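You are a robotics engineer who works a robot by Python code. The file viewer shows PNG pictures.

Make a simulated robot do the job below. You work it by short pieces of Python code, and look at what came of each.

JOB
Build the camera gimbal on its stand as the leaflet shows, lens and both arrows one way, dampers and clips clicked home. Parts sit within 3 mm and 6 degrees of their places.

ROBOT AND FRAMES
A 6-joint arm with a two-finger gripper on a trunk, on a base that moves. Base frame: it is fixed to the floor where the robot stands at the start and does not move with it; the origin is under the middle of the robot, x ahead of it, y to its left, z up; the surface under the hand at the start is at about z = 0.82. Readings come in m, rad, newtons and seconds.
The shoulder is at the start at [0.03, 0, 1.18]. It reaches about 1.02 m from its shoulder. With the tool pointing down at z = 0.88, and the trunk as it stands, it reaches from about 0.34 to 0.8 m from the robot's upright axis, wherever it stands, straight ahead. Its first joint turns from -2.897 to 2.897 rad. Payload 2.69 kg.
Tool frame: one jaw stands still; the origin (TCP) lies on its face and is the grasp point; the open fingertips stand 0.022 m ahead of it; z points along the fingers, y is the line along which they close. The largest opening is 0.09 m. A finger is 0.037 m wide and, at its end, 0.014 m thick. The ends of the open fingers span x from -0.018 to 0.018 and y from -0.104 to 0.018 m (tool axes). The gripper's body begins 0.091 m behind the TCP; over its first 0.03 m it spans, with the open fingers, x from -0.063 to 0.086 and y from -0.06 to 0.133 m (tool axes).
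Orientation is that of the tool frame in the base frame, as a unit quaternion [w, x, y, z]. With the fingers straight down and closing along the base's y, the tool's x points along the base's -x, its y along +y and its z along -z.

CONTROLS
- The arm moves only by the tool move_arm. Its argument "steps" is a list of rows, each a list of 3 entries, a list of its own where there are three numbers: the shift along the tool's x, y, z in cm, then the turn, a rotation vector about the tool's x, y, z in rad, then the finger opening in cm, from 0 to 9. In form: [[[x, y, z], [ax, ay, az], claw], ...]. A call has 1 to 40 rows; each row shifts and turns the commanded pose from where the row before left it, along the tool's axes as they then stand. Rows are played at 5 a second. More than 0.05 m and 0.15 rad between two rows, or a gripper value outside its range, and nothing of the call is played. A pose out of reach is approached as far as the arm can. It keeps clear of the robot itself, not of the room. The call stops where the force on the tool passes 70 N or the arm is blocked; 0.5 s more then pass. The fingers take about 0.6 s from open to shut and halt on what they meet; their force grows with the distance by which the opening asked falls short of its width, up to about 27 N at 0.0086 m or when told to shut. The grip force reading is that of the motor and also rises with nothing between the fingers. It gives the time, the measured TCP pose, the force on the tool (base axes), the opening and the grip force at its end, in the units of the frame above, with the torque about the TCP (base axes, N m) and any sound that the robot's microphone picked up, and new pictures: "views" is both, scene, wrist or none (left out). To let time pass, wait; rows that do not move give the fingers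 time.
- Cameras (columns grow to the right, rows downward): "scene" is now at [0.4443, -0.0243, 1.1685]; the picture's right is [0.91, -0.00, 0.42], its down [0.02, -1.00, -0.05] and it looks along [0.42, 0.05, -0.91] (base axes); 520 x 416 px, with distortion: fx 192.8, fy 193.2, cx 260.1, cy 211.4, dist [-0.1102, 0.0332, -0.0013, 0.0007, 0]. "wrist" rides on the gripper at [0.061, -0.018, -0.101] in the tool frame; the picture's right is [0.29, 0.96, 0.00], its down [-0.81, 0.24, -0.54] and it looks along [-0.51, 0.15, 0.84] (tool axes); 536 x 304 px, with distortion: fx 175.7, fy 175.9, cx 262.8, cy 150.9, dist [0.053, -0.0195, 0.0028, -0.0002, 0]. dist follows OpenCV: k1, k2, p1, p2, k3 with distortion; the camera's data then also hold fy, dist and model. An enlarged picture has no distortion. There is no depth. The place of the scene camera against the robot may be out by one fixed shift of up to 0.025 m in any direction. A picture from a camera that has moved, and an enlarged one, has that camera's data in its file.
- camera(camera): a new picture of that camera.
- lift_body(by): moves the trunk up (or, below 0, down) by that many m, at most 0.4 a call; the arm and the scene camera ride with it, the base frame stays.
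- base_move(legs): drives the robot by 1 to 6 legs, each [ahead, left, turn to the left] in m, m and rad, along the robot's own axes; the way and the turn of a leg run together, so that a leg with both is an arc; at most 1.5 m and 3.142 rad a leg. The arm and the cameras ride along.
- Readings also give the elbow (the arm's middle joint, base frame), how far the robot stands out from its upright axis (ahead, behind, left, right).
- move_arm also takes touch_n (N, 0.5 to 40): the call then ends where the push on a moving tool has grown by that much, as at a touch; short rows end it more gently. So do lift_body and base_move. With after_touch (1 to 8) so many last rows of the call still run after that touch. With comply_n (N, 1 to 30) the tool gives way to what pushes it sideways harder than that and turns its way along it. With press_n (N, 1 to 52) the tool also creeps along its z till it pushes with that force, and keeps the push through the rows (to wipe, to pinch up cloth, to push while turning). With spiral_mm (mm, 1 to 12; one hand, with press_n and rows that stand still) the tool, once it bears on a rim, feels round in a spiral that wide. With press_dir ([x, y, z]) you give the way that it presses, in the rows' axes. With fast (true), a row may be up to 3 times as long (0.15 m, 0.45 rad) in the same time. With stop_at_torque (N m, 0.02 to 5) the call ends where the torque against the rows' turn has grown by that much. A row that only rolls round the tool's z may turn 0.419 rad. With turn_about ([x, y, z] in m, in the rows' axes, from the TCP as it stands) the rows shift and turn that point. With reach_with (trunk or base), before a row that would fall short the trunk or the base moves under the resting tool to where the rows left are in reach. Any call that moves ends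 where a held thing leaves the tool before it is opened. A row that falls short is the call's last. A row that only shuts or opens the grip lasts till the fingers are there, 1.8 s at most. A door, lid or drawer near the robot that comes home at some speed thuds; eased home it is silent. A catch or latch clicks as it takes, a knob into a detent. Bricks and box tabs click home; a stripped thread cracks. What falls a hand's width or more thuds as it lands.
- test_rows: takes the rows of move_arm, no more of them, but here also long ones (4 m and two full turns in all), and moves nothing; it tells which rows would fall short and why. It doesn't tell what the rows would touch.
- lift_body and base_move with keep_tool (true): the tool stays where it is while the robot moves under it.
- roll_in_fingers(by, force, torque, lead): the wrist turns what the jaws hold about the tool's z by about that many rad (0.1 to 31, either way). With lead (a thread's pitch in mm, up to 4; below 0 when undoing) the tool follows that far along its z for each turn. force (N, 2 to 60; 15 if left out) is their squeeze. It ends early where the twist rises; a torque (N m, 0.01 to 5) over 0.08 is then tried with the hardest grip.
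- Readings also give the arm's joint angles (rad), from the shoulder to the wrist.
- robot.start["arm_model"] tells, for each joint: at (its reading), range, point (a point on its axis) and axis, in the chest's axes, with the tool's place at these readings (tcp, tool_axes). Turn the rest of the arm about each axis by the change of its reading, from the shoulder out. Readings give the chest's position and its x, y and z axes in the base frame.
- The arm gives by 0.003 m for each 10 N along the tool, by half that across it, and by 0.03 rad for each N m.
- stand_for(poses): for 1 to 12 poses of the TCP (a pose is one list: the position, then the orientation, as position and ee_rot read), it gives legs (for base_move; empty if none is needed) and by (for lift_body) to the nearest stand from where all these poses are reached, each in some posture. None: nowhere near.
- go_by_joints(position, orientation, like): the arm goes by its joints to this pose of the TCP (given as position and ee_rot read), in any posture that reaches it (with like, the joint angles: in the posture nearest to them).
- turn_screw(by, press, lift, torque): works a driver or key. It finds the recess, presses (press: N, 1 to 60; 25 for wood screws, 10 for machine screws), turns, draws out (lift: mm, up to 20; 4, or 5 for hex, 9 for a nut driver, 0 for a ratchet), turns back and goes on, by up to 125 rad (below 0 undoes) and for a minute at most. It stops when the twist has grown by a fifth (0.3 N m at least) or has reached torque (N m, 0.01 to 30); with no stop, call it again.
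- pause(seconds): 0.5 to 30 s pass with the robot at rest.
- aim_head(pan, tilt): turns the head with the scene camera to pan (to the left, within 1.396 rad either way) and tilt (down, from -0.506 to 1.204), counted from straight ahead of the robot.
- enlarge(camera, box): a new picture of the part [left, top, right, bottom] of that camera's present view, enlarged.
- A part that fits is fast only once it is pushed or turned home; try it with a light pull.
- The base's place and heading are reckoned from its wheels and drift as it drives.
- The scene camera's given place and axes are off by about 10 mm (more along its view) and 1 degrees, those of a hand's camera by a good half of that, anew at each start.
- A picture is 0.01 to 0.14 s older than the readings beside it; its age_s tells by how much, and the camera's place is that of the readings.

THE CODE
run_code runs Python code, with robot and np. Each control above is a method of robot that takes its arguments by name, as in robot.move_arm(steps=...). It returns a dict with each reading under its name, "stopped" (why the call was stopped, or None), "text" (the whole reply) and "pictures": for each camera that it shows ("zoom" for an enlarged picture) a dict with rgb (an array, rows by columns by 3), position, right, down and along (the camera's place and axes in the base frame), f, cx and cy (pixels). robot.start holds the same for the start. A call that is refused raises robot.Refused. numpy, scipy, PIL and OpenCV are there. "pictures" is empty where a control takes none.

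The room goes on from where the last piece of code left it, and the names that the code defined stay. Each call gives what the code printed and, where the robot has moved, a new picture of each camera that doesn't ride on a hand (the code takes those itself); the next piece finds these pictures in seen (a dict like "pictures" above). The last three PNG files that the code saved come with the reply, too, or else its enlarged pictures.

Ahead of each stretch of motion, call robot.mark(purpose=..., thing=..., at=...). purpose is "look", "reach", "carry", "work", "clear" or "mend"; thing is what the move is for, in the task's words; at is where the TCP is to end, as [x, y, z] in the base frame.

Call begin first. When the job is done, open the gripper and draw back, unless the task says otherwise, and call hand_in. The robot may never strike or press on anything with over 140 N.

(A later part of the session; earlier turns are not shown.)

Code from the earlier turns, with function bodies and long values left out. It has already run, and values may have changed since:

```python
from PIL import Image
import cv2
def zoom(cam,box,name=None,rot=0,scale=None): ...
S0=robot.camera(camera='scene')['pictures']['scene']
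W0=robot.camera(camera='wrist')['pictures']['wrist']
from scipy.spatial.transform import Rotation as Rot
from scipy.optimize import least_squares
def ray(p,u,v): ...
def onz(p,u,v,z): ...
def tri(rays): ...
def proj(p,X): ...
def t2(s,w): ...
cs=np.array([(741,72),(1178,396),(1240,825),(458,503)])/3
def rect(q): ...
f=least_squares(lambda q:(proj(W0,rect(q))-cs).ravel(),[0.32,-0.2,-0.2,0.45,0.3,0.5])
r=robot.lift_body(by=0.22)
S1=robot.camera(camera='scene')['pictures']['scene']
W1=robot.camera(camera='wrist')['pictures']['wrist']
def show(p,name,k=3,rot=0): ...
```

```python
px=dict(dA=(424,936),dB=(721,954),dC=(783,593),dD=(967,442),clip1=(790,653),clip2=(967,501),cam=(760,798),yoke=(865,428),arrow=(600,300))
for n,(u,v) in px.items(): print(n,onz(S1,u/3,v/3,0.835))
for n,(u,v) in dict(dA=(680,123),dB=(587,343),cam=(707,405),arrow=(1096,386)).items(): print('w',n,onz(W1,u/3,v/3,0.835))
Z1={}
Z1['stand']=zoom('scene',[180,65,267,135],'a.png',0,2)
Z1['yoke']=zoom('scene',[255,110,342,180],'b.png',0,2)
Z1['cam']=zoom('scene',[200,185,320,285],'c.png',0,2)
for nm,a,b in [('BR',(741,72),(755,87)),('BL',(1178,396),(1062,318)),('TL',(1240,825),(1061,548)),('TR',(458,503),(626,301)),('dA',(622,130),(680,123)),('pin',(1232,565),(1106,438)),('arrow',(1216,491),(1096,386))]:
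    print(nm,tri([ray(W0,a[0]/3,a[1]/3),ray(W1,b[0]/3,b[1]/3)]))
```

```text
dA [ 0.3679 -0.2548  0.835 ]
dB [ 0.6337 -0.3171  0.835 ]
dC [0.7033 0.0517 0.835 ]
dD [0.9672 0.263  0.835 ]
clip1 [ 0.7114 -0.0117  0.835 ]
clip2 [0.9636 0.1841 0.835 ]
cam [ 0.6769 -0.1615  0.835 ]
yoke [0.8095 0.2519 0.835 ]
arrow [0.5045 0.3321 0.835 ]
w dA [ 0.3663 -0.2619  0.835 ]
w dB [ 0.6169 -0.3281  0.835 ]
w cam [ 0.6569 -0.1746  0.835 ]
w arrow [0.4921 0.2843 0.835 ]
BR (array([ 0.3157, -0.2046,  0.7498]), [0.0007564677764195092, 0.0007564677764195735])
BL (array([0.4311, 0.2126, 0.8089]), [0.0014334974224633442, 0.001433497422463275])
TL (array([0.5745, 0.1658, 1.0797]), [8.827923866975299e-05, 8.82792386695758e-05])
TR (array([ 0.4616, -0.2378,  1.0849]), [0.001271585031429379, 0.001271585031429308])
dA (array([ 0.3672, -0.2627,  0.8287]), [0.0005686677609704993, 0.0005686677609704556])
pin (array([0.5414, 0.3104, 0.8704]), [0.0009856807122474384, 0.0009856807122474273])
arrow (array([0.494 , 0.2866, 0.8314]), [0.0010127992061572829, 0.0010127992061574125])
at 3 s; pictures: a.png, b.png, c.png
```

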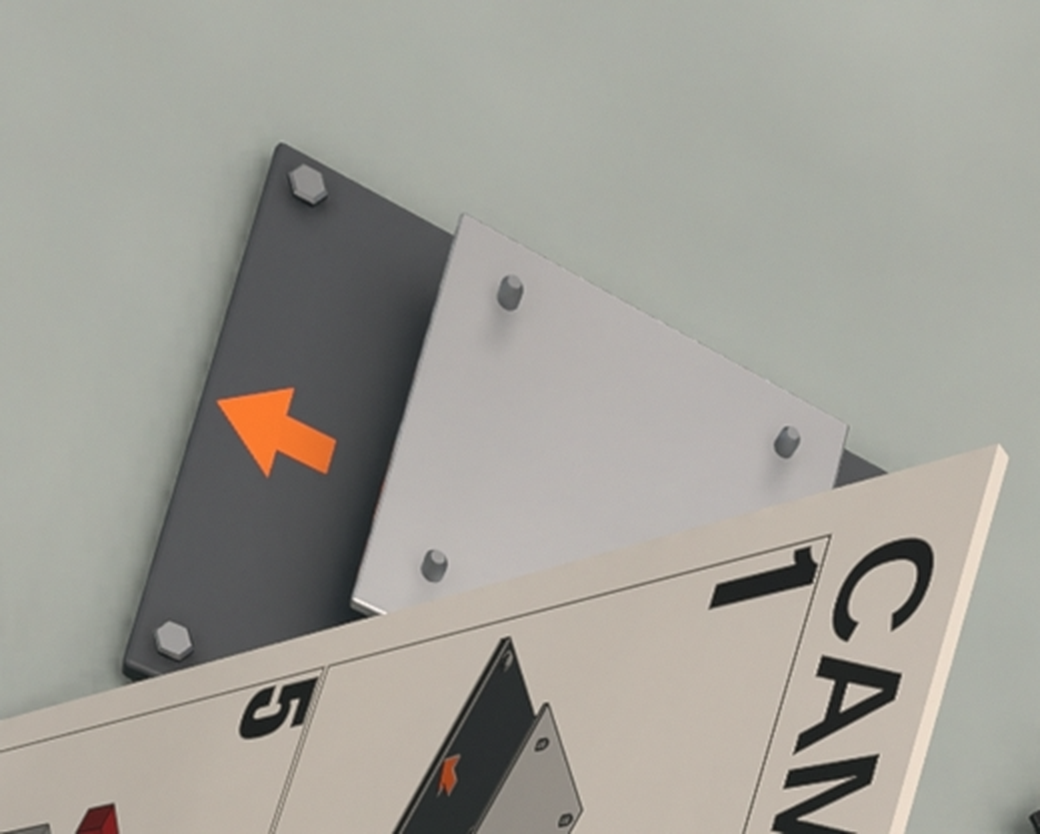

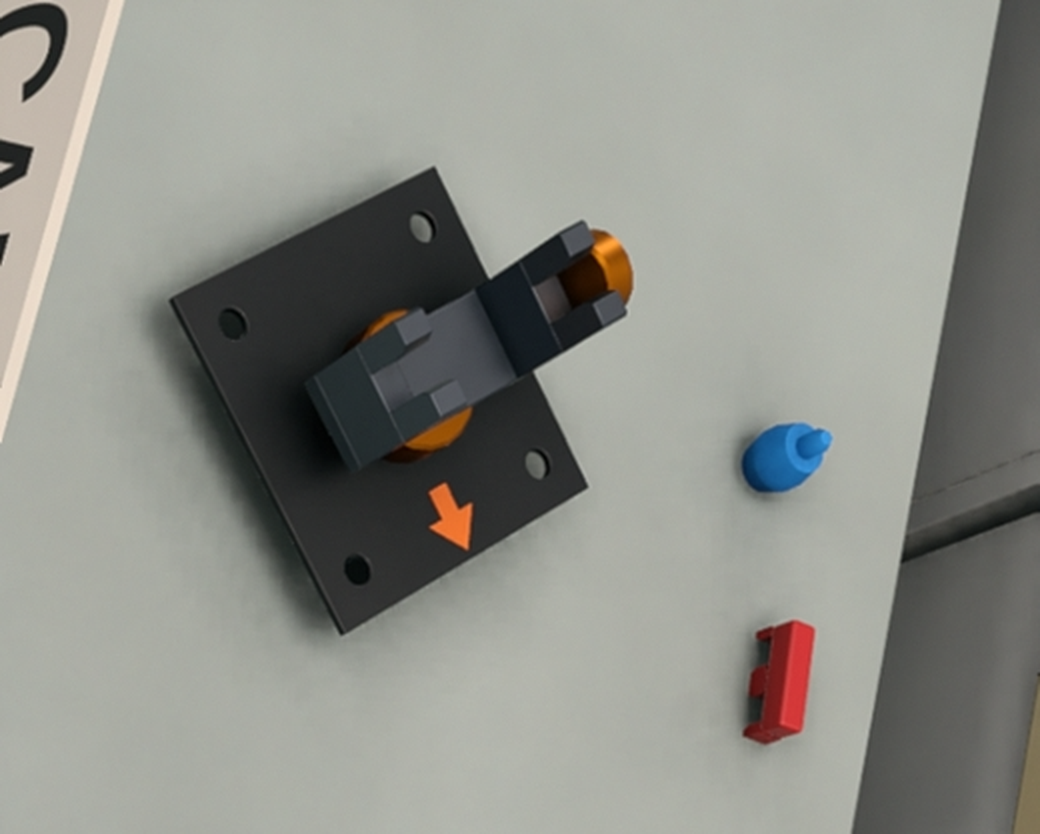

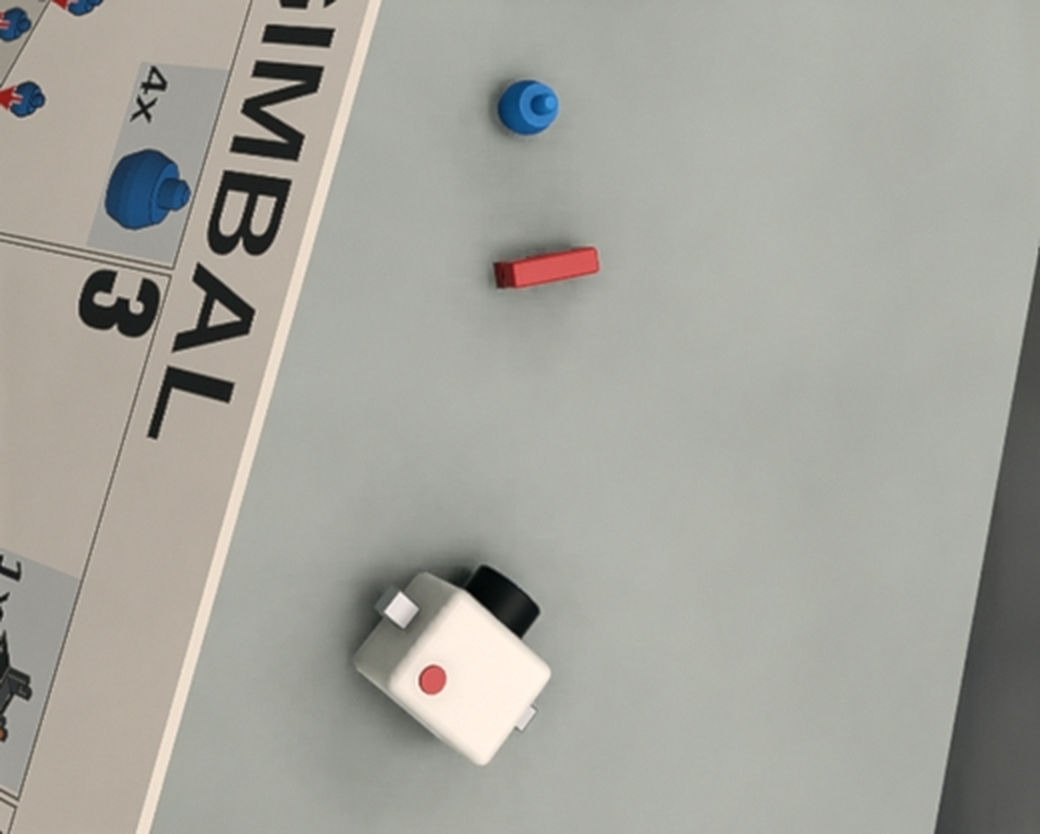

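```python
R1=r
def zoomat(cam,P,X,name=None,k=6,rot=0,scale=2):
    u,v=proj(P,X)[0]; H,W=P['rgb'].shape[:2]
    w=W/k;h=H/k
    l=min(max(u-w/2,0),W-w);t=min(max(v-h/2,0),H-h)
    return zoom(cam,[round(l),round(t),round(l+w),round(t+h)],name,rot,scale)
for n,(u,v) in px.items():
    Z1['s_'+n]=zoomat('scene',S1,onz(S1,u/3,v/3,0.835))
Z1['w_stand']=zoom('wrist',[300,110,430,188],'a.png',0,2)
Z1['w_cam']=zoom('wrist',[175,92,265,150],'b.png',0,2)
Z1['s_right']=zoom('scene',[110,250,280,375],'c.png',0,2)
Z1['w_dA']=zoom('wrist',[190,15,280,66])
Z1['w_f']=zoom('wrist',[220,95,340,165])
```

```text
at 3 s; pictures: a.png, b.png, c.png
```

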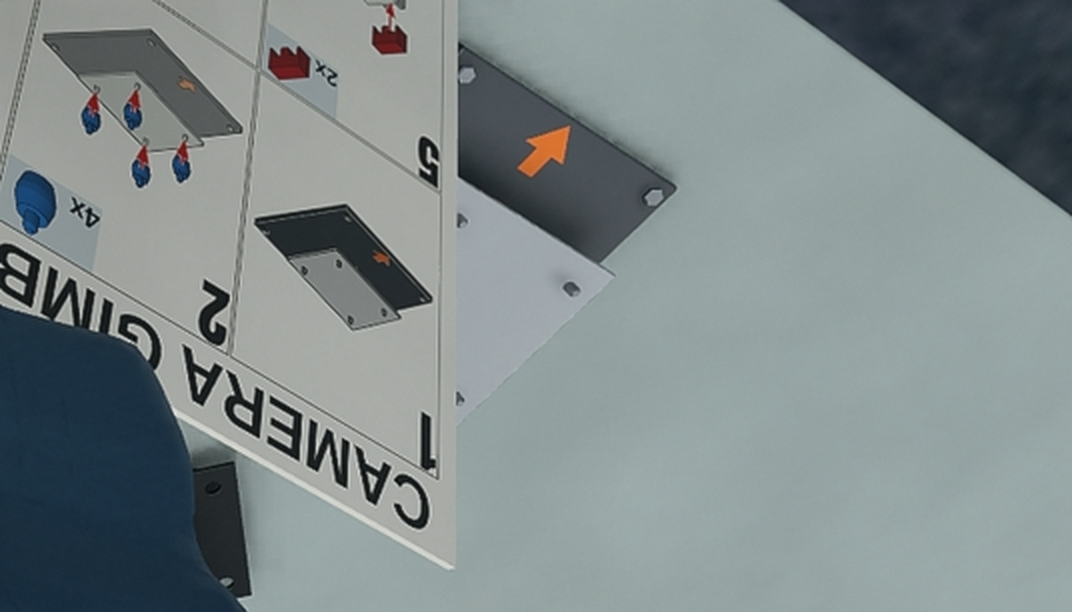

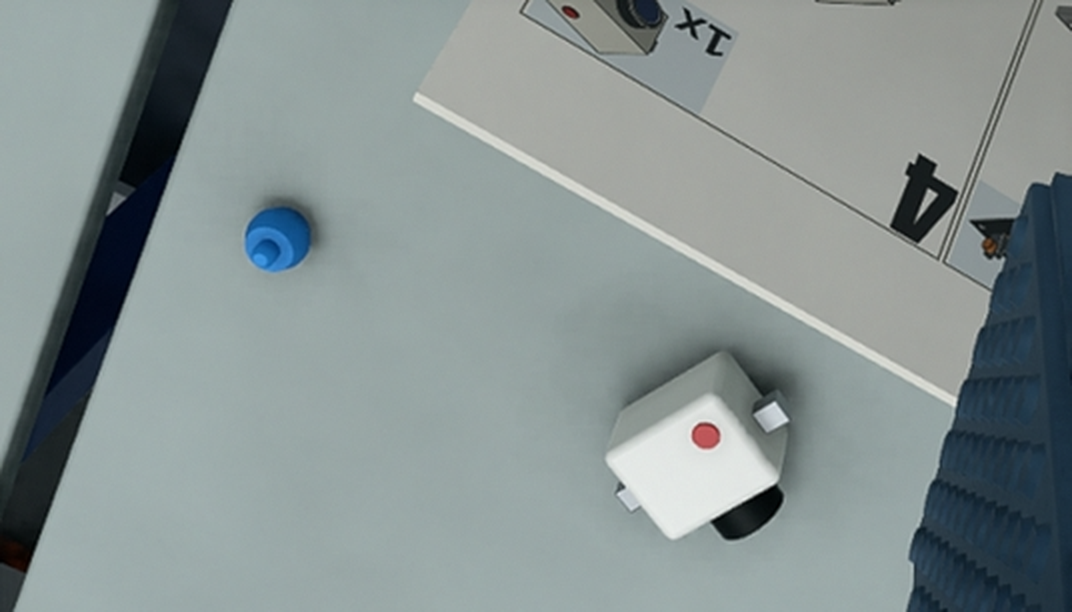

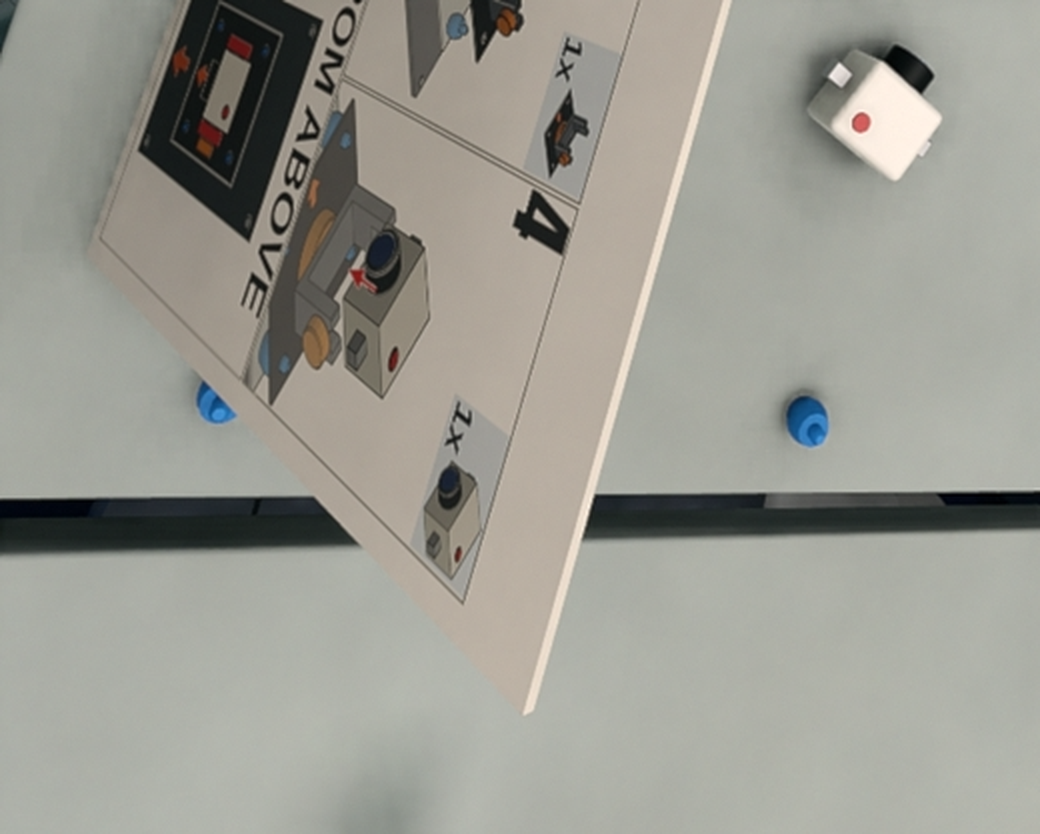

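```python
OBS=[]  # (cam, epoch, pic, name, u, v, sigma_px)
def add(cam,ep,p,k,sig,**pts):
    for n,(U,V) in pts.items():
        u=(U+.5)/k-.5;v=(V+.5)/k-.5
        o,d=ray(p,u,v)
        Rc=np.stack([p['right'],p['down'],p['along']],1)
        c=np.linalg.solve(Rc,d)
        Uu,_,Vt=np.linalg.svd(Rc)
        OBS.append(dict(cam=cam,ep=ep,o=o,R=Uu@Vt,xy=c[:2]/c[2],f=p['f'],n=n,sig=sig))
add('s',0,S0,3,0.7,BR=(232,1025),BL=(524,212),arrow=(630,87),plFL=(738,9),boltFL=(670,11))
add('w',0,W0,3,0.7,BR=(741,72),BL=(1178,396),TL=(1240,825),TR=(458,503),arrow=(1229,479),plFL=(1254,562),boltFL=(1273,512),dA=(618,131))
add('s',0,S1,3,0.7,BL=(519,379))
add('w',0,W1,3,0.7,BR=(755,87),BL=(1062,318),dA=(678,123))
z0=dict(S0);z0.pop('dist');z0.pop('fy');z0.update(f=694.9,cx=182.1,cy=831.9)
add('s',0,z0,1.5,1,plFL=(779-590,12),pFL=(779-547,68))
add('s',0,Z1['stand'],2,1,arrow=(217,401),plFL=(463,213),boltFL=(307,183),boltFR=(174,638),pFL=(510,282),pFR=(435,556),pBL=(790,433),TL=(1001,445),plFR=(351,598),plBL=(849,425))
add('w',0,Z1['w_stand'],2,1,arrow=(570,125),plFL=(617,275),boltFL=(655,197),boltFR=(468,74),pFL=(576,291),pFR=(464,222),pBL=(461,401),TL=(454,566))
add('w',0,Z1['w_cam'],2,1,TR=(416,92),dB=(261,258),btn=(706,435),f4=(521,12),g4=(938,258))
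add('s',0,Z1['s_right'],2,1,TR=(524,715),dB=(817,438),btn=(861,122),f4=(463,603),g4=(578,208),dA=(219,413),BR=(85,252))
PRI=[]  # functions of landmark dict -> residual list
CAL={}
def bundle(verbose=True,fsig=0.01,loss='linear'):
    names=sorted({o['n'] for o in OBS if sum(1 for q in OBS if q['n']==o['n'])>1})
    obs=[o for o in OBS if o['n'] in names]
    X0=[]
    for n in names:
        rs=[]
        for o in obs:
            if o['n']==n:
                d=o['R']@np.r_[o['xy'],1];rs.append((o['o'],d/np.linalg.norm(d)))
        X0.append(CAL.get('L',{}).get(n,tri(rs)[0]))
    last=max(o['ep'] for o in obs)
    sg=np.r_[[.015]*3,[.015]*3,fsig,[.005]*3,[.009]*3,fsig,.01,.01,.01,.001,.002,.002]
    idx=np.array([names.index(o['n']) for o in obs]);isw=np.array([o['cam']=='w' for o in obs]);old=np.array([o['ep']!=last for o in obs])
    O=np.array([o['o'] for o in obs]);RR=np.array([o['R'] for o in obs]);XY=np.array([o['xy'] for o in obs]);WT=np.array([o['f']/o['sig'] for o in obs])
    def res(x):
        L=x[20:].reshape(-1,3);X=L[idx].copy()
        X[old]=Rot.from_rotvec([x[18],x[19],x[16]]).apply(X[old]-[0,0,.85])+[x[14],x[15],x[17]+.85] if old.any() else X[old]
        c=np.einsum('nji,nj->ni',RR,X-O);out=np.zeros((len(obs),2))
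        for m,q in((~isw,x[:7]),(isw,x[7:14])):
            cc=Rot.from_rotvec(q[3:6]).inv().apply(c[m]-q[:3]);out[m]=cc[:,:2]/cc[:,2:]*(1+q[6])
        Ld=dict(zip(names,L))
        return np.r_[((out-XY)*WT[:,None]).ravel(),x[:20]/sg,[v for f in PRI for v in f(Ld)]]
    f=least_squares(res,np.r_[CAL.get('x',np.zeros(20)),np.ravel(X0)],x_scale=0.01,loss=loss)
    sd=np.sqrt(np.diag(np.linalg.pinv(f.jac.T@f.jac)))
    CAL.update(x=f.x[:20],s=f.x[:7],w=f.x[7:14],L=dict(zip(names,f.x[20:].reshape(-1,3))))
    if verbose:
        print('scene',f.x[:7],sd[:7]);print('wrist',f.x[7:14],sd[7:14]);print('drift',f.x[14:20])
        e=f.fun[:2*len(obs)].reshape(-1,2);print('rms',np.sqrt((e**2).mean()))
        for i,n in enumerate(names): print(n,CAL['L'][n],sd[20+3*i:23+3*i]*1000)
        for o,ee in zip(obs,e):
            if np.linalg.norm(ee)>2.5: print('  big',o['n'],o['cam'],o['ep'],o['o'],ee)
def fix(p,cam):
    q=CAL[cam];Rc=np.stack([p['right'],p['down'],p['along']],1);Uu,_,Vt=np.linalg.svd(Rc);Rc=Uu@Vt
    p=dict(p);p['position']=np.array(p['position'])+Rc@q[:3];R2=Rc@Rot.from_rotvec(q[3:6]).as_matrix()
    p['right'],p['down'],p['along']=R2.T;p['f']=p['f']*(1+q[6])
    if 'fy' in p:p['fy']=p['fy']*(1+q[6])
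    return p
PRI=[lambda L:[(L['BR'][2]-L['BL'][2])/.001,(L['TR'][2]-L['TL'][2])/.001,(L['pFL'][2]-L['pFR'][2])/.0003,(L['pFL'][2]-L['pBL'][2])/.0003,(L['boltFL'][2]-L['boltFR'][2])/.0003,(L['dA'][2]-L['dB'][2])/.0005]]
bundle()
P=fix(S1,'s')
for n,(u,v) in px.items(): print(n,onz(P,u/3,v/3,0.835))
for n,(u,v) in dict(e1=(572,2),e2=(258,972),b1=(1048,122),b2=(902,986)).items(): print(n,onz(P,u/3,v/3,0.82))
```

```text
scene [-0.0174  0.006   0.0207 -0.0196  0.007  -0.0072 -0.0041] [0.005  0.005  0.0051 0.0045 0.0027 0.0071 0.0059]
wrist [ 0.0003  0.0023 -0.0021 -0.0066  0.0043  0.0022 -0.0041] [0.0047 0.0047 0.0047 0.003  0.0046 0.0066 0.0062]
drift [ 0. -0. -0. -0.  0. -0.]
rms 0.4858107600859929
BL [0.4308 0.2105 0.8227] [5.6339 5.5128 5.4322]
BR [ 0.3187 -0.1967  0.823 ] [4.8824 5.0032 5.3816]
TL [0.5771 0.1689 1.0859] [5.5041 5.569  5.0353]
TR [ 0.4643 -0.2366  1.0863] [4.8836 4.95   4.9839]
arrow [0.4845 0.3027 0.8295] [6.0048 5.9403 5.6096]
boltFL [0.5061 0.3682 0.8272] [6.3195 6.1556 5.526 ]
boltFR [0.4757 0.2408 0.8273] [5.7427 5.5484 5.5315]
btn [ 0.6406 -0.1689  0.8608] [5.4911 5.5193 6.8792]
dA [ 0.3693 -0.259   0.8482] [4.9384 5.1624 6.212 ]
dB [ 0.6242 -0.3269  0.8483] [5.4128 5.7757 6.2177]
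f4 [ 0.4516 -0.2237  1.0597] [4.8745 4.9735 5.1547]
g4 [ 0.4784 -0.128   1.0588] [4.8899 4.9537 5.3153]
pBL [0.6238 0.3098 0.8706] [6.1076 6.0644 5.2851]
pFL [0.5494 0.3271 0.8706] [6.1167 5.9044 5.2764]
pFR [0.5318 0.2531 0.8706] [5.7931 5.5703 5.2839]
plFL [0.5387 0.346  0.8636] [6.2001 5.916  5.2669]
dA [ 0.3664 -0.262   0.835 ]
dB [ 0.6233 -0.3245  0.835 ]
dC [0.6882 0.032  0.835 ]
dD [0.9393 0.2328 0.835 ]
clip1 [ 0.6965 -0.0287  0.835 ]
clip2 [0.9371 0.1581 0.835 ]
cam [ 0.6643 -0.173   0.835 ]
yoke [0.7883 0.222  0.835 ]
arrow [0.4978 0.2964 0.835 ]
e1 [0.4593 0.6101 0.82  ]
e2 [ 0.2506 -0.278   0.82  ]
b1 [1.1422 0.7869 0.82  ]
b2 [ 0.8552 -0.4238  0.82  ]
at 3 s; pictures: none, as the robot has not moved
```

```python
AM=robot.start['arm_model']
JP=np.array(AM['point']);JA=np.array(AM['axis']);J0=np.array(AM['at']);JR=np.array(AM['range'])
act=[0,1,3,4,5,6]
def fk(q):
    R=np.eye(3);t=np.zeros(3);pts=[]
    for i in range(7):
        pts.append(R@JP[i]+t)
        if i==2: continue
        Ri=Rot.from_rotvec(JA[i]/np.linalg.norm(JA[i])*(q[i]-J0[i])).as_matrix()
        t=R@(JP[i]-Ri@JP[i])+t;R=R@Ri
    return R@np.array(AM['tcp'])+t,R@np.array(AM['tool_axes']).T,np.array(pts)
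R0=np.diag([-1.,1,-1])
def ori(yaw,lean=0,roll=0):
    return Rot.from_euler('z',yaw,degrees=True).as_matrix()@R0@Rot.from_euler('y',-lean,degrees=True).as_matrix()@Rot.from_euler('x',roll,degrees=True).as_matrix()
def ik(p,R,cp,cR,yawhint=None):
    pl=cR.T@(np.array(p)-cp);Rl=cR.T@R
    az=np.arctan2(pl[1],pl[0]);yw=np.arctan2(Rl[1,1],Rl[0,1])-np.pi/2
    q7=(az-yw+np.pi)%(2*np.pi)-np.pi
    x0=np.clip([-az,0.7,1.4,0,1.0,q7],JR[act,0]+.01,JR[act,1]-.01)
    def res(x):
        q=np.zeros(7);q[act]=x;a,b,_=fk(q)
        return np.r_[a-pl,0.3*Rot.from_matrix(b.T@Rl).as_rotvec()]
    f=least_squares(res,x0,bounds=(JR[act,0],JR[act,1]))
    q=np.zeros(7);q[act]=f.x
    return q,np.linalg.norm(f.fun),fk(q)[2]@cR.T+cp
def leafdist(X):
    L=CAL['L'];a=L['BR'];e1=L['BL']-a;e2=L['TR']-a;X=np.atleast_2d(X)
    s=np.clip((X-a)@e1/(e1@e1),0,1);t=np.clip((X-a)@e2/(e2@e2),0,1)
    return np.linalg.norm(X-(a+s[:,None]*e1+t[:,None]*e2),axis=1)
tasks=dict(dC=([.70,.03,.845],-103,15),dD=([.94,.245,.845],-30,15),dB=([.625,-.315,.845],-60,0),dA=([.36,-.265,.845],75,22),
 pFR=([.543,.255,.885],-103,15),pFL=([.55,.34,.885],-40,22),yoke=([.77,.22,.87],25,0),yokeP=([.595,.277,.93],-103,0),cam=([.66,-.155,.86],-35,0),camP=([.558,.286,.97],77,-8),
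 clip1=([.72,-.025,.85],-81,0),clip2=([.94,.18,.85],-8,12),clipP=([.59,.245,.98],-103,12))
for bx,by,h,cz in [(0.17,0.2,0,1.33),(0.17,0.2,0,1.398),(0.19,0.2,0,1.398),(0.15,0.22,0,1.3)]:
    print('base',bx,by,cz,'edge dist',0.3075-(bx*.973-by*.229))
    for n,(p,y,l) in tasks.items():
        q,e,pts=ik(p,ori(y,l),np.array([bx,by,cz]),Rot.from_euler('z',h).as_matrix())
        seg=np.linspace(pts[3],pts[5],20)
        print('  ',n,np.round(q[act],2),round(e,4),'forearm',round(leafdist(seg).min(),3))
p=zoom('wrist',[370,190,536,304],'a.png',180,2)
p=zoom('scene',[0,140,150,280],'b.png',0,2)
```

```text
base 0.17 0.2 1.33 edge dist 0.18789
   dC [ 0.21  1.24  1.65 -0.81  0.36  2.36] 0.0 forearm 0.14
   dD [-0.11  1.5   0.89 -0.29  0.56  0.86] 0.0 forearm 0.212
   dB [ 0.88  1.42  1.05 -0.    0.67  0.17] 0.0 forearm 0.135
   dA [ 1.32  1.3   1.49  0.28  0.72 -2.88] 0.0 forearm 0.16
   pFR [-0.29  1.06  2.12 -0.91  0.25  3.  ] 0.0219 forearm 0.148
   pFL [-0.61  1.07  2.14 -1.69  0.37  3.  ] 0.0403 forearm 0.258
   yoke [-0.03  1.21  1.54  0.    0.39 -0.4 ] 0.0 forearm 0.187
   yokeP [-0.19  0.93  2.17  0.02  0.04  1.96] 0.0 forearm 0.136
   cam [ 0.66  1.24  1.49 -0.    0.41 -0.04] 0.0 forearm 0.153
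   camP [-0.31  0.83  2.26 -0.74  0.18 -0.29] 0.0 forearm 0.19
   clip1 [ 0.41  1.25  1.53 -0.    0.37  1.01] 0.0 forearm 0.171
   clip2 [ 0.02  1.48  0.9  -0.05  0.55  0.16] 0.0 forearm 0.203
   clipP [-0.23  0.82  2.18 -0.69  0.29  2.7 ] 0.0 forearm 0.178
base 0.17 0.2 1.398 edge dist 0.18789
   dC [ 0.21  1.4   1.52 -0.87  0.35  2.43] 0.0 forearm 0.142
   dD [-0.11  1.7   0.65 -0.27  0.6   0.84] 0.0 forearm 0.202
   dB [ 0.88  1.59  0.87 -0.    0.68  0.17] 0.0 forearm 0.134
   dA [ 1.32  1.46  1.35  0.28  0.7  -2.89] 0.0 forearm 0.16
   pFR [-0.28  1.24  1.97 -0.92  0.23  3.  ] 0.0311 forearm 0.149
   pFL [-0.61  1.25  1.98 -1.68  0.38  3.  ] 0.0499 forearm 0.263
   yoke [-0.03  1.36  1.43  0.    0.36 -0.4 ] 0.0 forearm 0.19
   yokeP [-0.19  1.11  2.07 -0.02 -0.04  2.01] 0.0 forearm 0.136
   cam [ 0.66  1.4   1.36 -0.    0.38 -0.04] 0.0 forearm 0.155
   camP [-0.31  1.01  2.18 -1.37  0.12  0.34] 0.0 forearm 0.19
   clip1 [ 0.41  1.4   1.4  -0.    0.34  1.01] 0.0 forearm 0.173
   clip2 [ 0.02  1.67  0.68 -0.04  0.58  0.15] 0.0 forearm 0.196
   clipP [-0.23  1.    2.11 -0.98  0.23  3.  ] 0.0002 forearm 0.178
base 0.19 0.2 1.398 edge dist 0.16843
   dC [ 0.22  1.38  1.59 -1.    0.31  2.56] 0.0 forearm 0.145
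   dD [-0.11  1.63  0.82 -0.32  0.51  0.9 ] 0.0 forearm 0.226
   dB [ 0.9   1.56  0.96 -0.    0.62  0.15] 0.0 forearm 0.141
   dA [ 1.36  1.45  1.37  0.27  0.69 -2.91] 0.0 forearm 0.16
   pFR [-0.3   1.24  2.   -0.9   0.22  3.  ] 0.0388 forearm 0.15
   pFL [-0.64  1.25  2.   -1.65  0.37  3.  ] 0.0572 forearm 0.268
   yoke [-0.04  1.34  1.5   0.    0.3  -0.4 ] 0.0 forearm 0.193
   yokeP [-0.2   1.11  2.13 -0.01 -0.09  2.01] 0.0 forearm 0.136
   cam [ 0.68  1.38  1.43 -0.    0.34 -0.06] 0.0 forearm 0.158
   camP [-0.33  1.01  2.23 -1.77  0.12  0.75] 0.0 forearm 0.19
   clip1 [ 0.42  1.38  1.47 -0.    0.29  0.99] 0.0 forearm 0.177
   clip2 [ 0.02  1.61  0.85 -0.05  0.48  0.16] 0.0 forearm 0.219
   clipP [-0.23  0.99  2.15 -0.98  0.21  3.  ] 0.0079 forearm 0.18
base 0.15 0.22 1.3 edge dist 0.21193
   dC [ 0.24  1.19  1.62 -0.69  0.42  2.2 ] 0.0 forearm 0.135
   dD [-0.08  1.48  0.83 -0.25  0.63  0.79] 0.0 forearm 0.196
   dB [ 0.88  1.42  0.94 -0.    0.78  0.17] 0.0 forearm 0.122
   dA [ 1.3   1.26  1.44  0.27  0.79 -2.83] 0.0 forearm 0.159
   pFR [-0.24  0.99  2.15 -0.97  0.27  3.  ] 0.0107 forearm 0.147
   pFL [-0.53  0.99  2.19 -1.77  0.37  3.  ] 0.0315 forearm 0.252
   yoke [ 0.    1.17  1.51  0.    0.47 -0.44] 0.0 forearm 0.182
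   yokeP [-0.13  0.86  2.15  0.01  0.13  1.93] 0.0 forearm 0.136
   cam [ 0.66  1.22  1.42 -0.    0.51 -0.05] 0.0 forearm 0.146
   camP [-0.25  0.75  2.24 -0.53  0.24 -0.57] 0.0 forearm 0.19
   clip1 [ 0.43  1.21  1.47 -0.    0.46  0.99] 0.0 forearm 0.162
   clip2 [ 0.05  1.47  0.82 -0.03  0.64  0.12] 0.0 forearm 0.182
   clipP [-0.17  0.76  2.16 -0.57  0.36  2.51] 0.0 forearm 0.178
at 3 s; pictures: a.png, b.png
```

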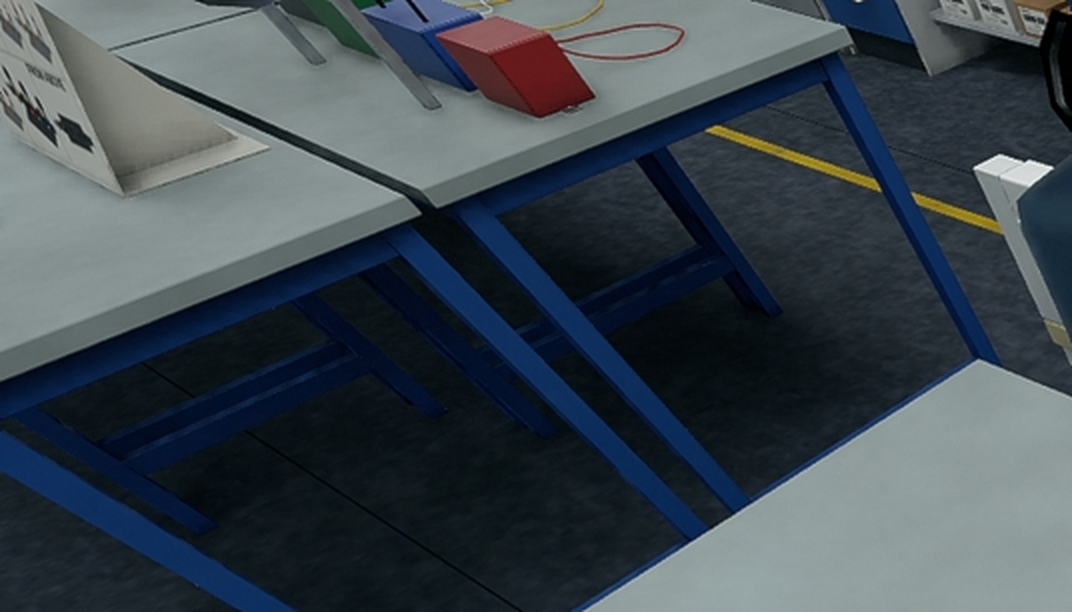

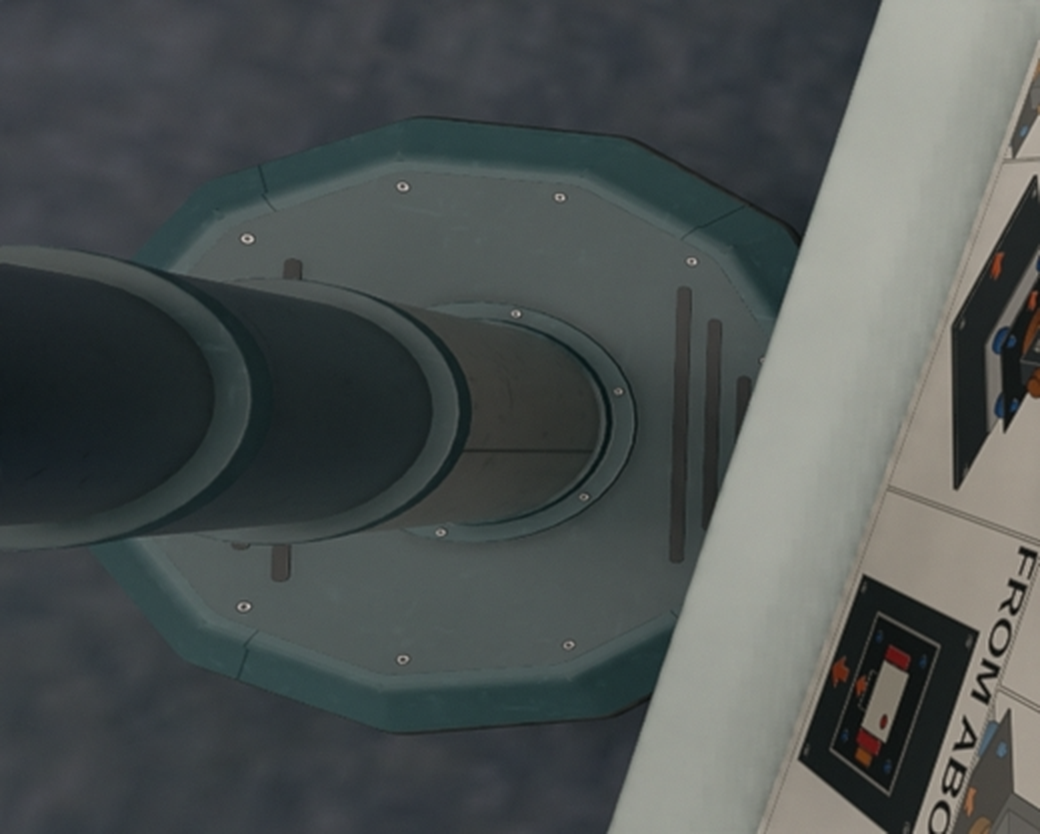

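```python
tasks['pFL']=([.555,.33,.885],-103,15);tasks['pBL']=([.63,.31,.885],-103,22);tasks['pBL2']=([.63,.31,.885],-15,22);tasks['pBL3']=([.63,.31,.885],-60,22)
for bx,by,h,cz in [(0.14,0.21,0,1.2),(0.14,0.21,0,1.15),(0.13,0.17,0,1.2)]:
    print('base',bx,by,cz,'edge dist',0.3075-(bx*.973-by*.229))
    for n,(p,y,l) in tasks.items():
        q,e,pts=ik(p,ori(y,l),np.array([bx,by,cz]),Rot.from_euler('z',h).as_matrix())
        print('  ',n,np.round(q[act],2),round(e,4),'forearm',round(leafdist(np.linspace(pts[3],pts[5],20)).min(),3))
print(robot.test_rows(steps=[[[-5,12,5],[0,0,0],9]])['text'])
```

```text
base 0.14 0.21 1.2 edge dist 0.21936999999999998
   dC [ 0.22  0.98  1.71 -0.54  0.52  2.06] 0.0 forearm 0.125
   dD [-0.09  1.3   0.93 -0.23  0.71  0.77] 0.0 forearm 0.175
   dB [ 0.86  1.21  1.1  -0.    0.83  0.19] 0.0 forearm 0.114
   dA [ 1.28  1.04  1.59  0.26  0.86 -2.79] 0.0 forearm 0.158
   pFR [-0.26  0.73  2.24 -0.67  0.37  2.71] 0.0 forearm 0.148
   pFL [-0.42  0.76  2.13 -0.48  0.46  2.67] 0.0 forearm 0.221
   yoke [-0.02  0.98  1.56  0.    0.6  -0.42] 0.0 forearm 0.169
   yokeP [-0.15  0.62  2.17  0.    0.34  1.95] 0.0 forearm 0.136
   cam [ 0.64  1.02  1.51 -0.    0.61 -0.03] 0.0 forearm 0.137
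   camP [-0.26  0.51  2.24 -0.27  0.48 -0.84] 0.0 forearm 0.19
   clip1 [ 0.4   1.01  1.56 -0.    0.57  1.01] 0.0 forearm 0.15
   clip2 [ 0.03  1.29  0.93 -0.03  0.72  0.13] 0.0 forearm 0.161
   clipP [-0.19  0.53  2.15 -0.36  0.58  2.3 ] 0.0 forearm 0.178
   pBL [-0.37  0.86  1.88 -0.51  0.69  2.61] 0.0 forearm 0.232
   pBL2 [-0.31  0.75  2.26 -2.31  0.28  2.87] 0.0 forearm 0.166
   pBL3 [-0.4   0.8   2.08 -1.08  0.43  2.47] 0.0 forearm 0.217
base 0.14 0.21 1.15 edge dist 0.21936999999999998
   dC [ 0.22  0.88  1.74 -0.49  0.58  2.  ] 0.0 forearm 0.118
   dD [-0.09  1.21  0.98 -0.22  0.75  0.76] 0.0 forearm 0.165
   dB [ 0.86  1.12  1.14 -0.    0.88  0.19] 0.0 forearm 0.107
   dA [ 1.28  0.94  1.63  0.25  0.92 -2.77] 0.0 forearm 0.157
   pFR [-0.26  0.6   2.26 -0.53  0.46  2.56] 0.0 forearm 0.148
   pFL [-0.42  0.64  2.15 -0.4   0.55  2.59] 0.0 forearm 0.221
   yoke [-0.02  0.89  1.59  0.    0.67 -0.42] 0.0 forearm 0.161
   yokeP [-0.15  0.51  2.18  0.    0.46  1.95] 0.0 forearm 0.136
   cam [ 0.64  0.92  1.54 -0.    0.68 -0.03] 0.0 forearm 0.131
   camP [-0.26  0.39  2.23 -0.22  0.6  -0.9 ] 0.0 forearm 0.19
   clip1 [ 0.4   0.92  1.59 -0.    0.64  1.01] 0.0 forearm 0.143
   clip2 [ 0.03  1.2   0.97 -0.03  0.76  0.13] 0.0 forearm 0.149
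   clipP [-0.19  0.43  2.14 -0.3   0.69  2.23] 0.0 forearm 0.178
   pBL [-0.37  0.76  1.9  -0.46  0.76  2.55] 0.0 forearm 0.229
   pBL2 [-0.31  0.62  2.28 -1.94  0.22  2.49] 0.0 forearm 0.166
   pBL3 [-0.4   0.68  2.11 -0.92  0.49  2.3 ] 0.0 forearm 0.216
base 0.13 0.17 1.2 edge dist 0.21994000000000002
   dC [ 0.14  0.99  1.7  -0.52  0.54  2.11] 0.0 forearm 0.124
   dD [-0.14  1.35  0.82 -0.23  0.78  0.81] 0.0 forearm 0.154
   dB [ 0.8   1.16  1.22 -0.    0.76  0.24] 0.0 forearm 0.121
   dA [ 1.24  0.99  1.73  0.3   0.77 -2.8 ] 0.0 forearm 0.159
   pFR [-0.35  0.75  2.18 -0.56  0.42  2.68] 0.0 forearm 0.148
   pFL [-0.49  0.79  2.05 -0.4   0.52  2.66] 0.0 forearm 0.221
   yoke [-0.08  1.    1.52  0.    0.63 -0.36] 0.0 forearm 0.165
   yokeP [-0.24  0.65  2.12  0.    0.38  2.03] 0.0 forearm 0.136
   cam [ 0.58  0.99  1.57 -0.    0.58  0.04] 0.0 forearm 0.139
   camP [-0.35  0.54  2.17 -0.24  0.52 -0.79] 0.0 forearm 0.19
   clip1 [ 0.34  1.01  1.58 -0.    0.56  1.08] 0.0 forearm 0.151
   clip2 [-0.02  1.32  0.85 -0.05  0.76  0.19] 0.0 forearm 0.148
   clipP [-0.27  0.56  2.09 -0.32  0.62  2.34] 0.0 forearm 0.178
   pBL [-0.43  0.89  1.79 -0.45  0.75  2.6 ] 0.0 forearm 0.229
   pBL2 [-0.4   0.77  2.19 -2.04  0.26  2.68] 0.0 forearm 0.166
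   pBL3 [-0.47  0.82  2.   -0.94  0.48  2.39] 0.0 forearm 0.216
every row is in reach
at 3 s; pictures: scene
```

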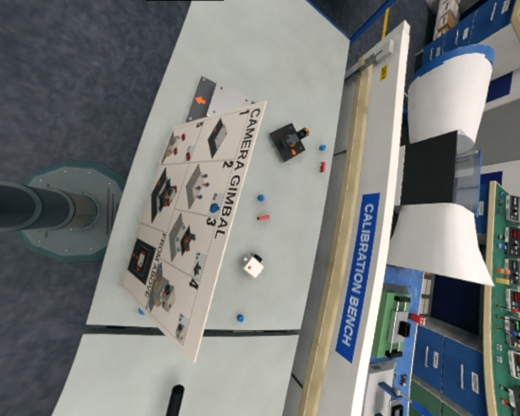

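```python
robot.mark(purpose='reach',thing='first damper',at=[0.536,0.074,1.341])
r=robot.base_move(legs=[[0.145,0.22,0]])
print(r['text']);R2=r
S2=robot.camera(camera='scene')['pictures']['scene']; W2=robot.camera(camera='wrist')['pictures']['wrist']
print({a:b for a,b in S2.items() if a!='rgb'})
show(S2,'s.png');show(W2,'w.png')
```

```text
time: 5.6
position: [0.5338, 0.0734, 1.3406]
ee_rot: [-0.002, 0.001, 1.0, 0.001]
force: [-0.2, -0.9, 0.4]
torque: [-0.04, 0.01, 0.01]
gripper_width: 0.0902
grip_force: 0.1
joint angles: [0.384, 0.099, 0.0, 2.194, 0.0, 0.85, -0.386]
elbow: [0.245, 0.1903, 1.798]
trunk travel left (down, up): [-0.468, 0.072]
robot x, y, heading: [0.1416, 0.2173, -0.005]
stands out: [0.467, 0.27, 0.27, 0.27]
chest position: [0.1451, 0.2183, 1.3993]
chest axes: [[1.0, -0.002, -0.0023], [0.002, 1.0, 0.0003], [0.0023, -0.0003, 1.0]]
head pan, tilt: [-0.435, -0.052]
{'position': array([0.5879, 0.1935, 1.3879]), 'right': array([ 0.9081, -0.0022,  0.4187]), 'down': array([ 0.0197, -0.9987, -0.048 ]), 'along': array([ 0.4183,  0.0518, -0.9068]), 'f': 192.8, 'cx': 260.1, 'cy': 211.4, 'fy': 193.2, 'dist': array([-0.1102,  0.0332, -0.0013,  0.0007,  0.    ]), 'model': 'radial', 'age_s': 0.035}
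at 6 s; pictures: scene, s.png, w.png
```

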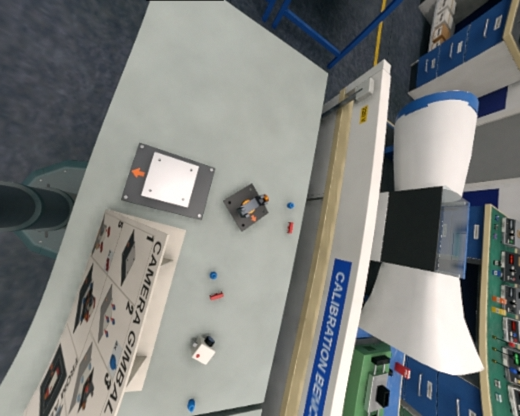

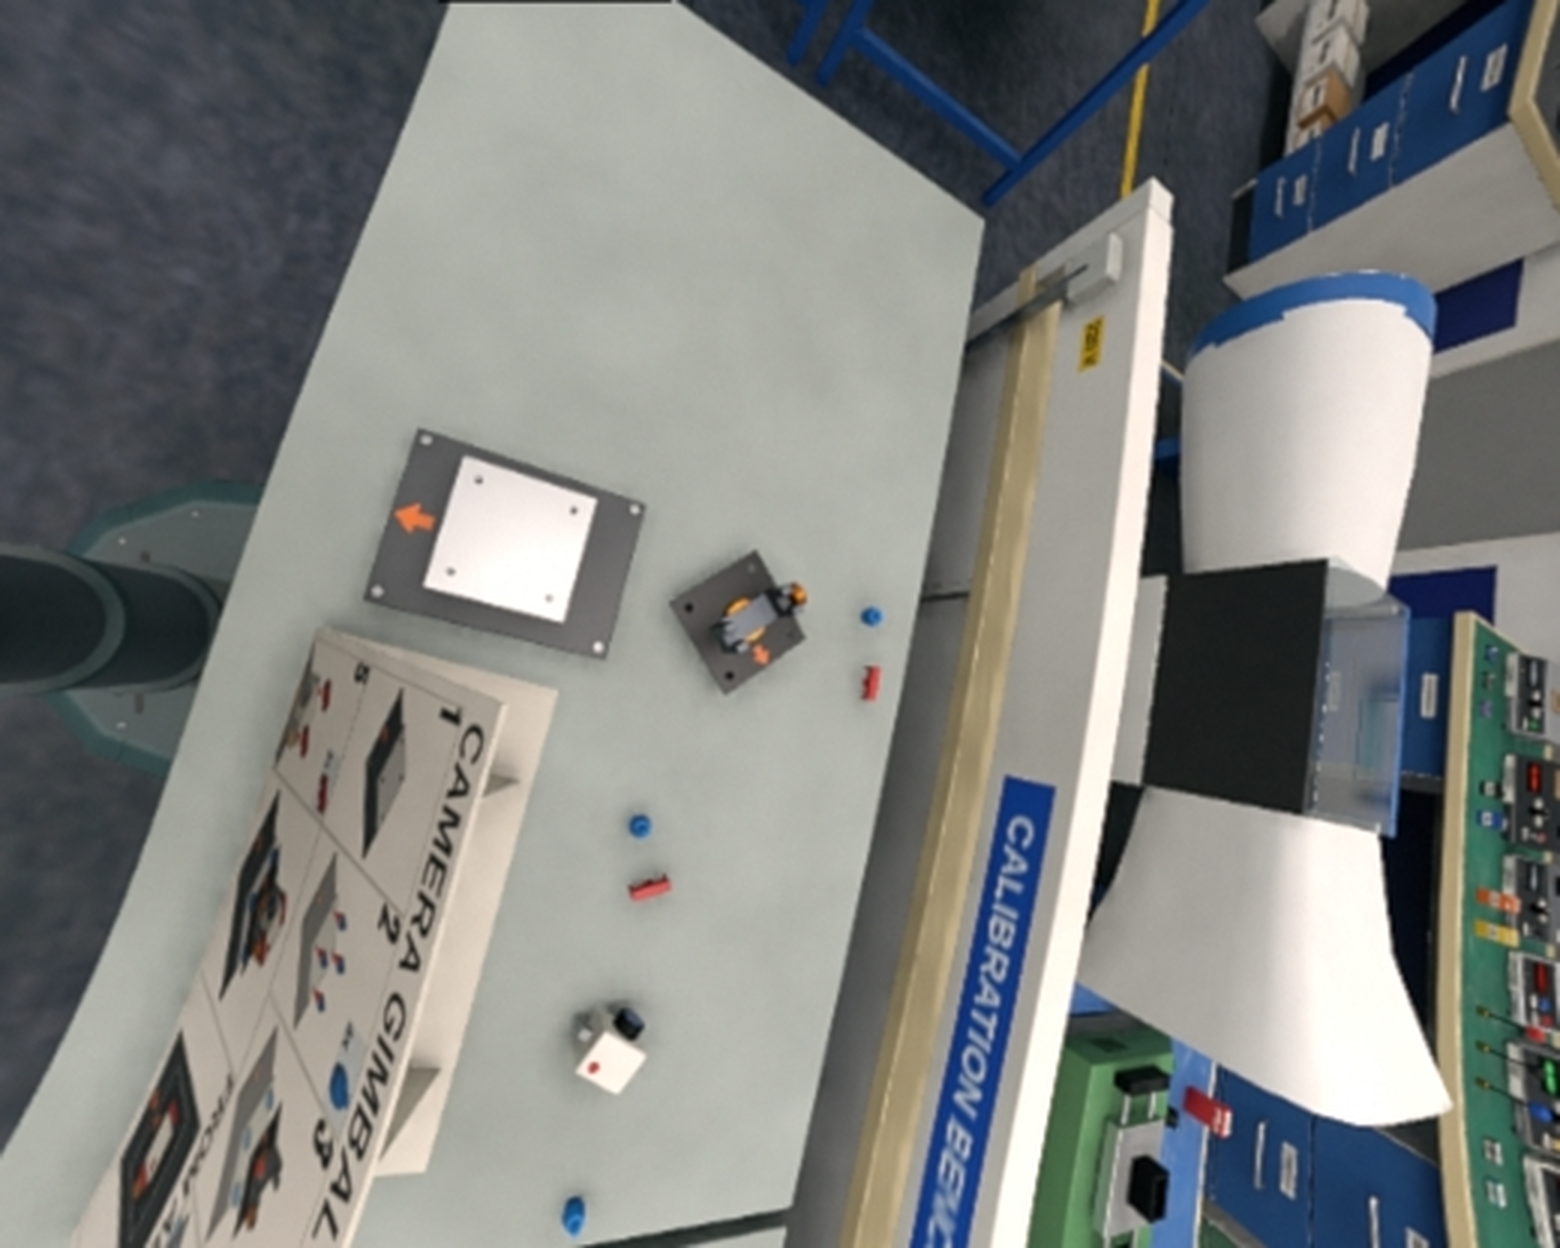

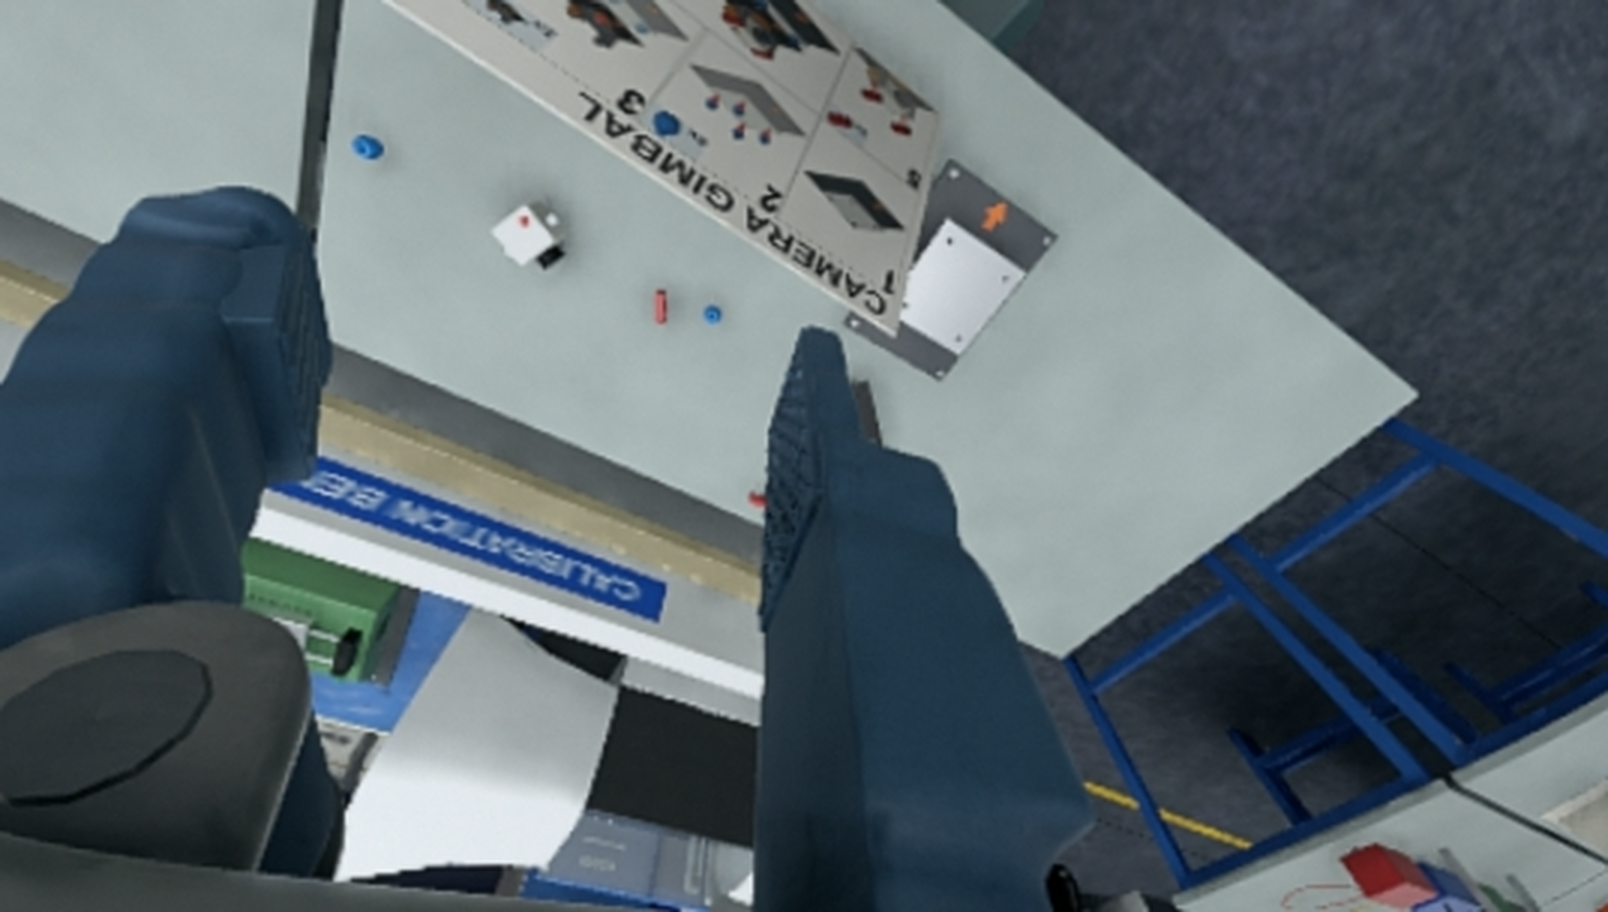

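```python
Z2={}
Z2['stand']=zoom('scene',[118,138,222,222],'a.png',0,2)
Z2['yoke']=zoom('scene',[215,172,302,242],'b.png',0,2)
Z2['cam']=zoom('scene',[140,262,278,372],'c.png',0,2)
```

```text
at 6 s; pictures: a.png, b.png, c.png
```

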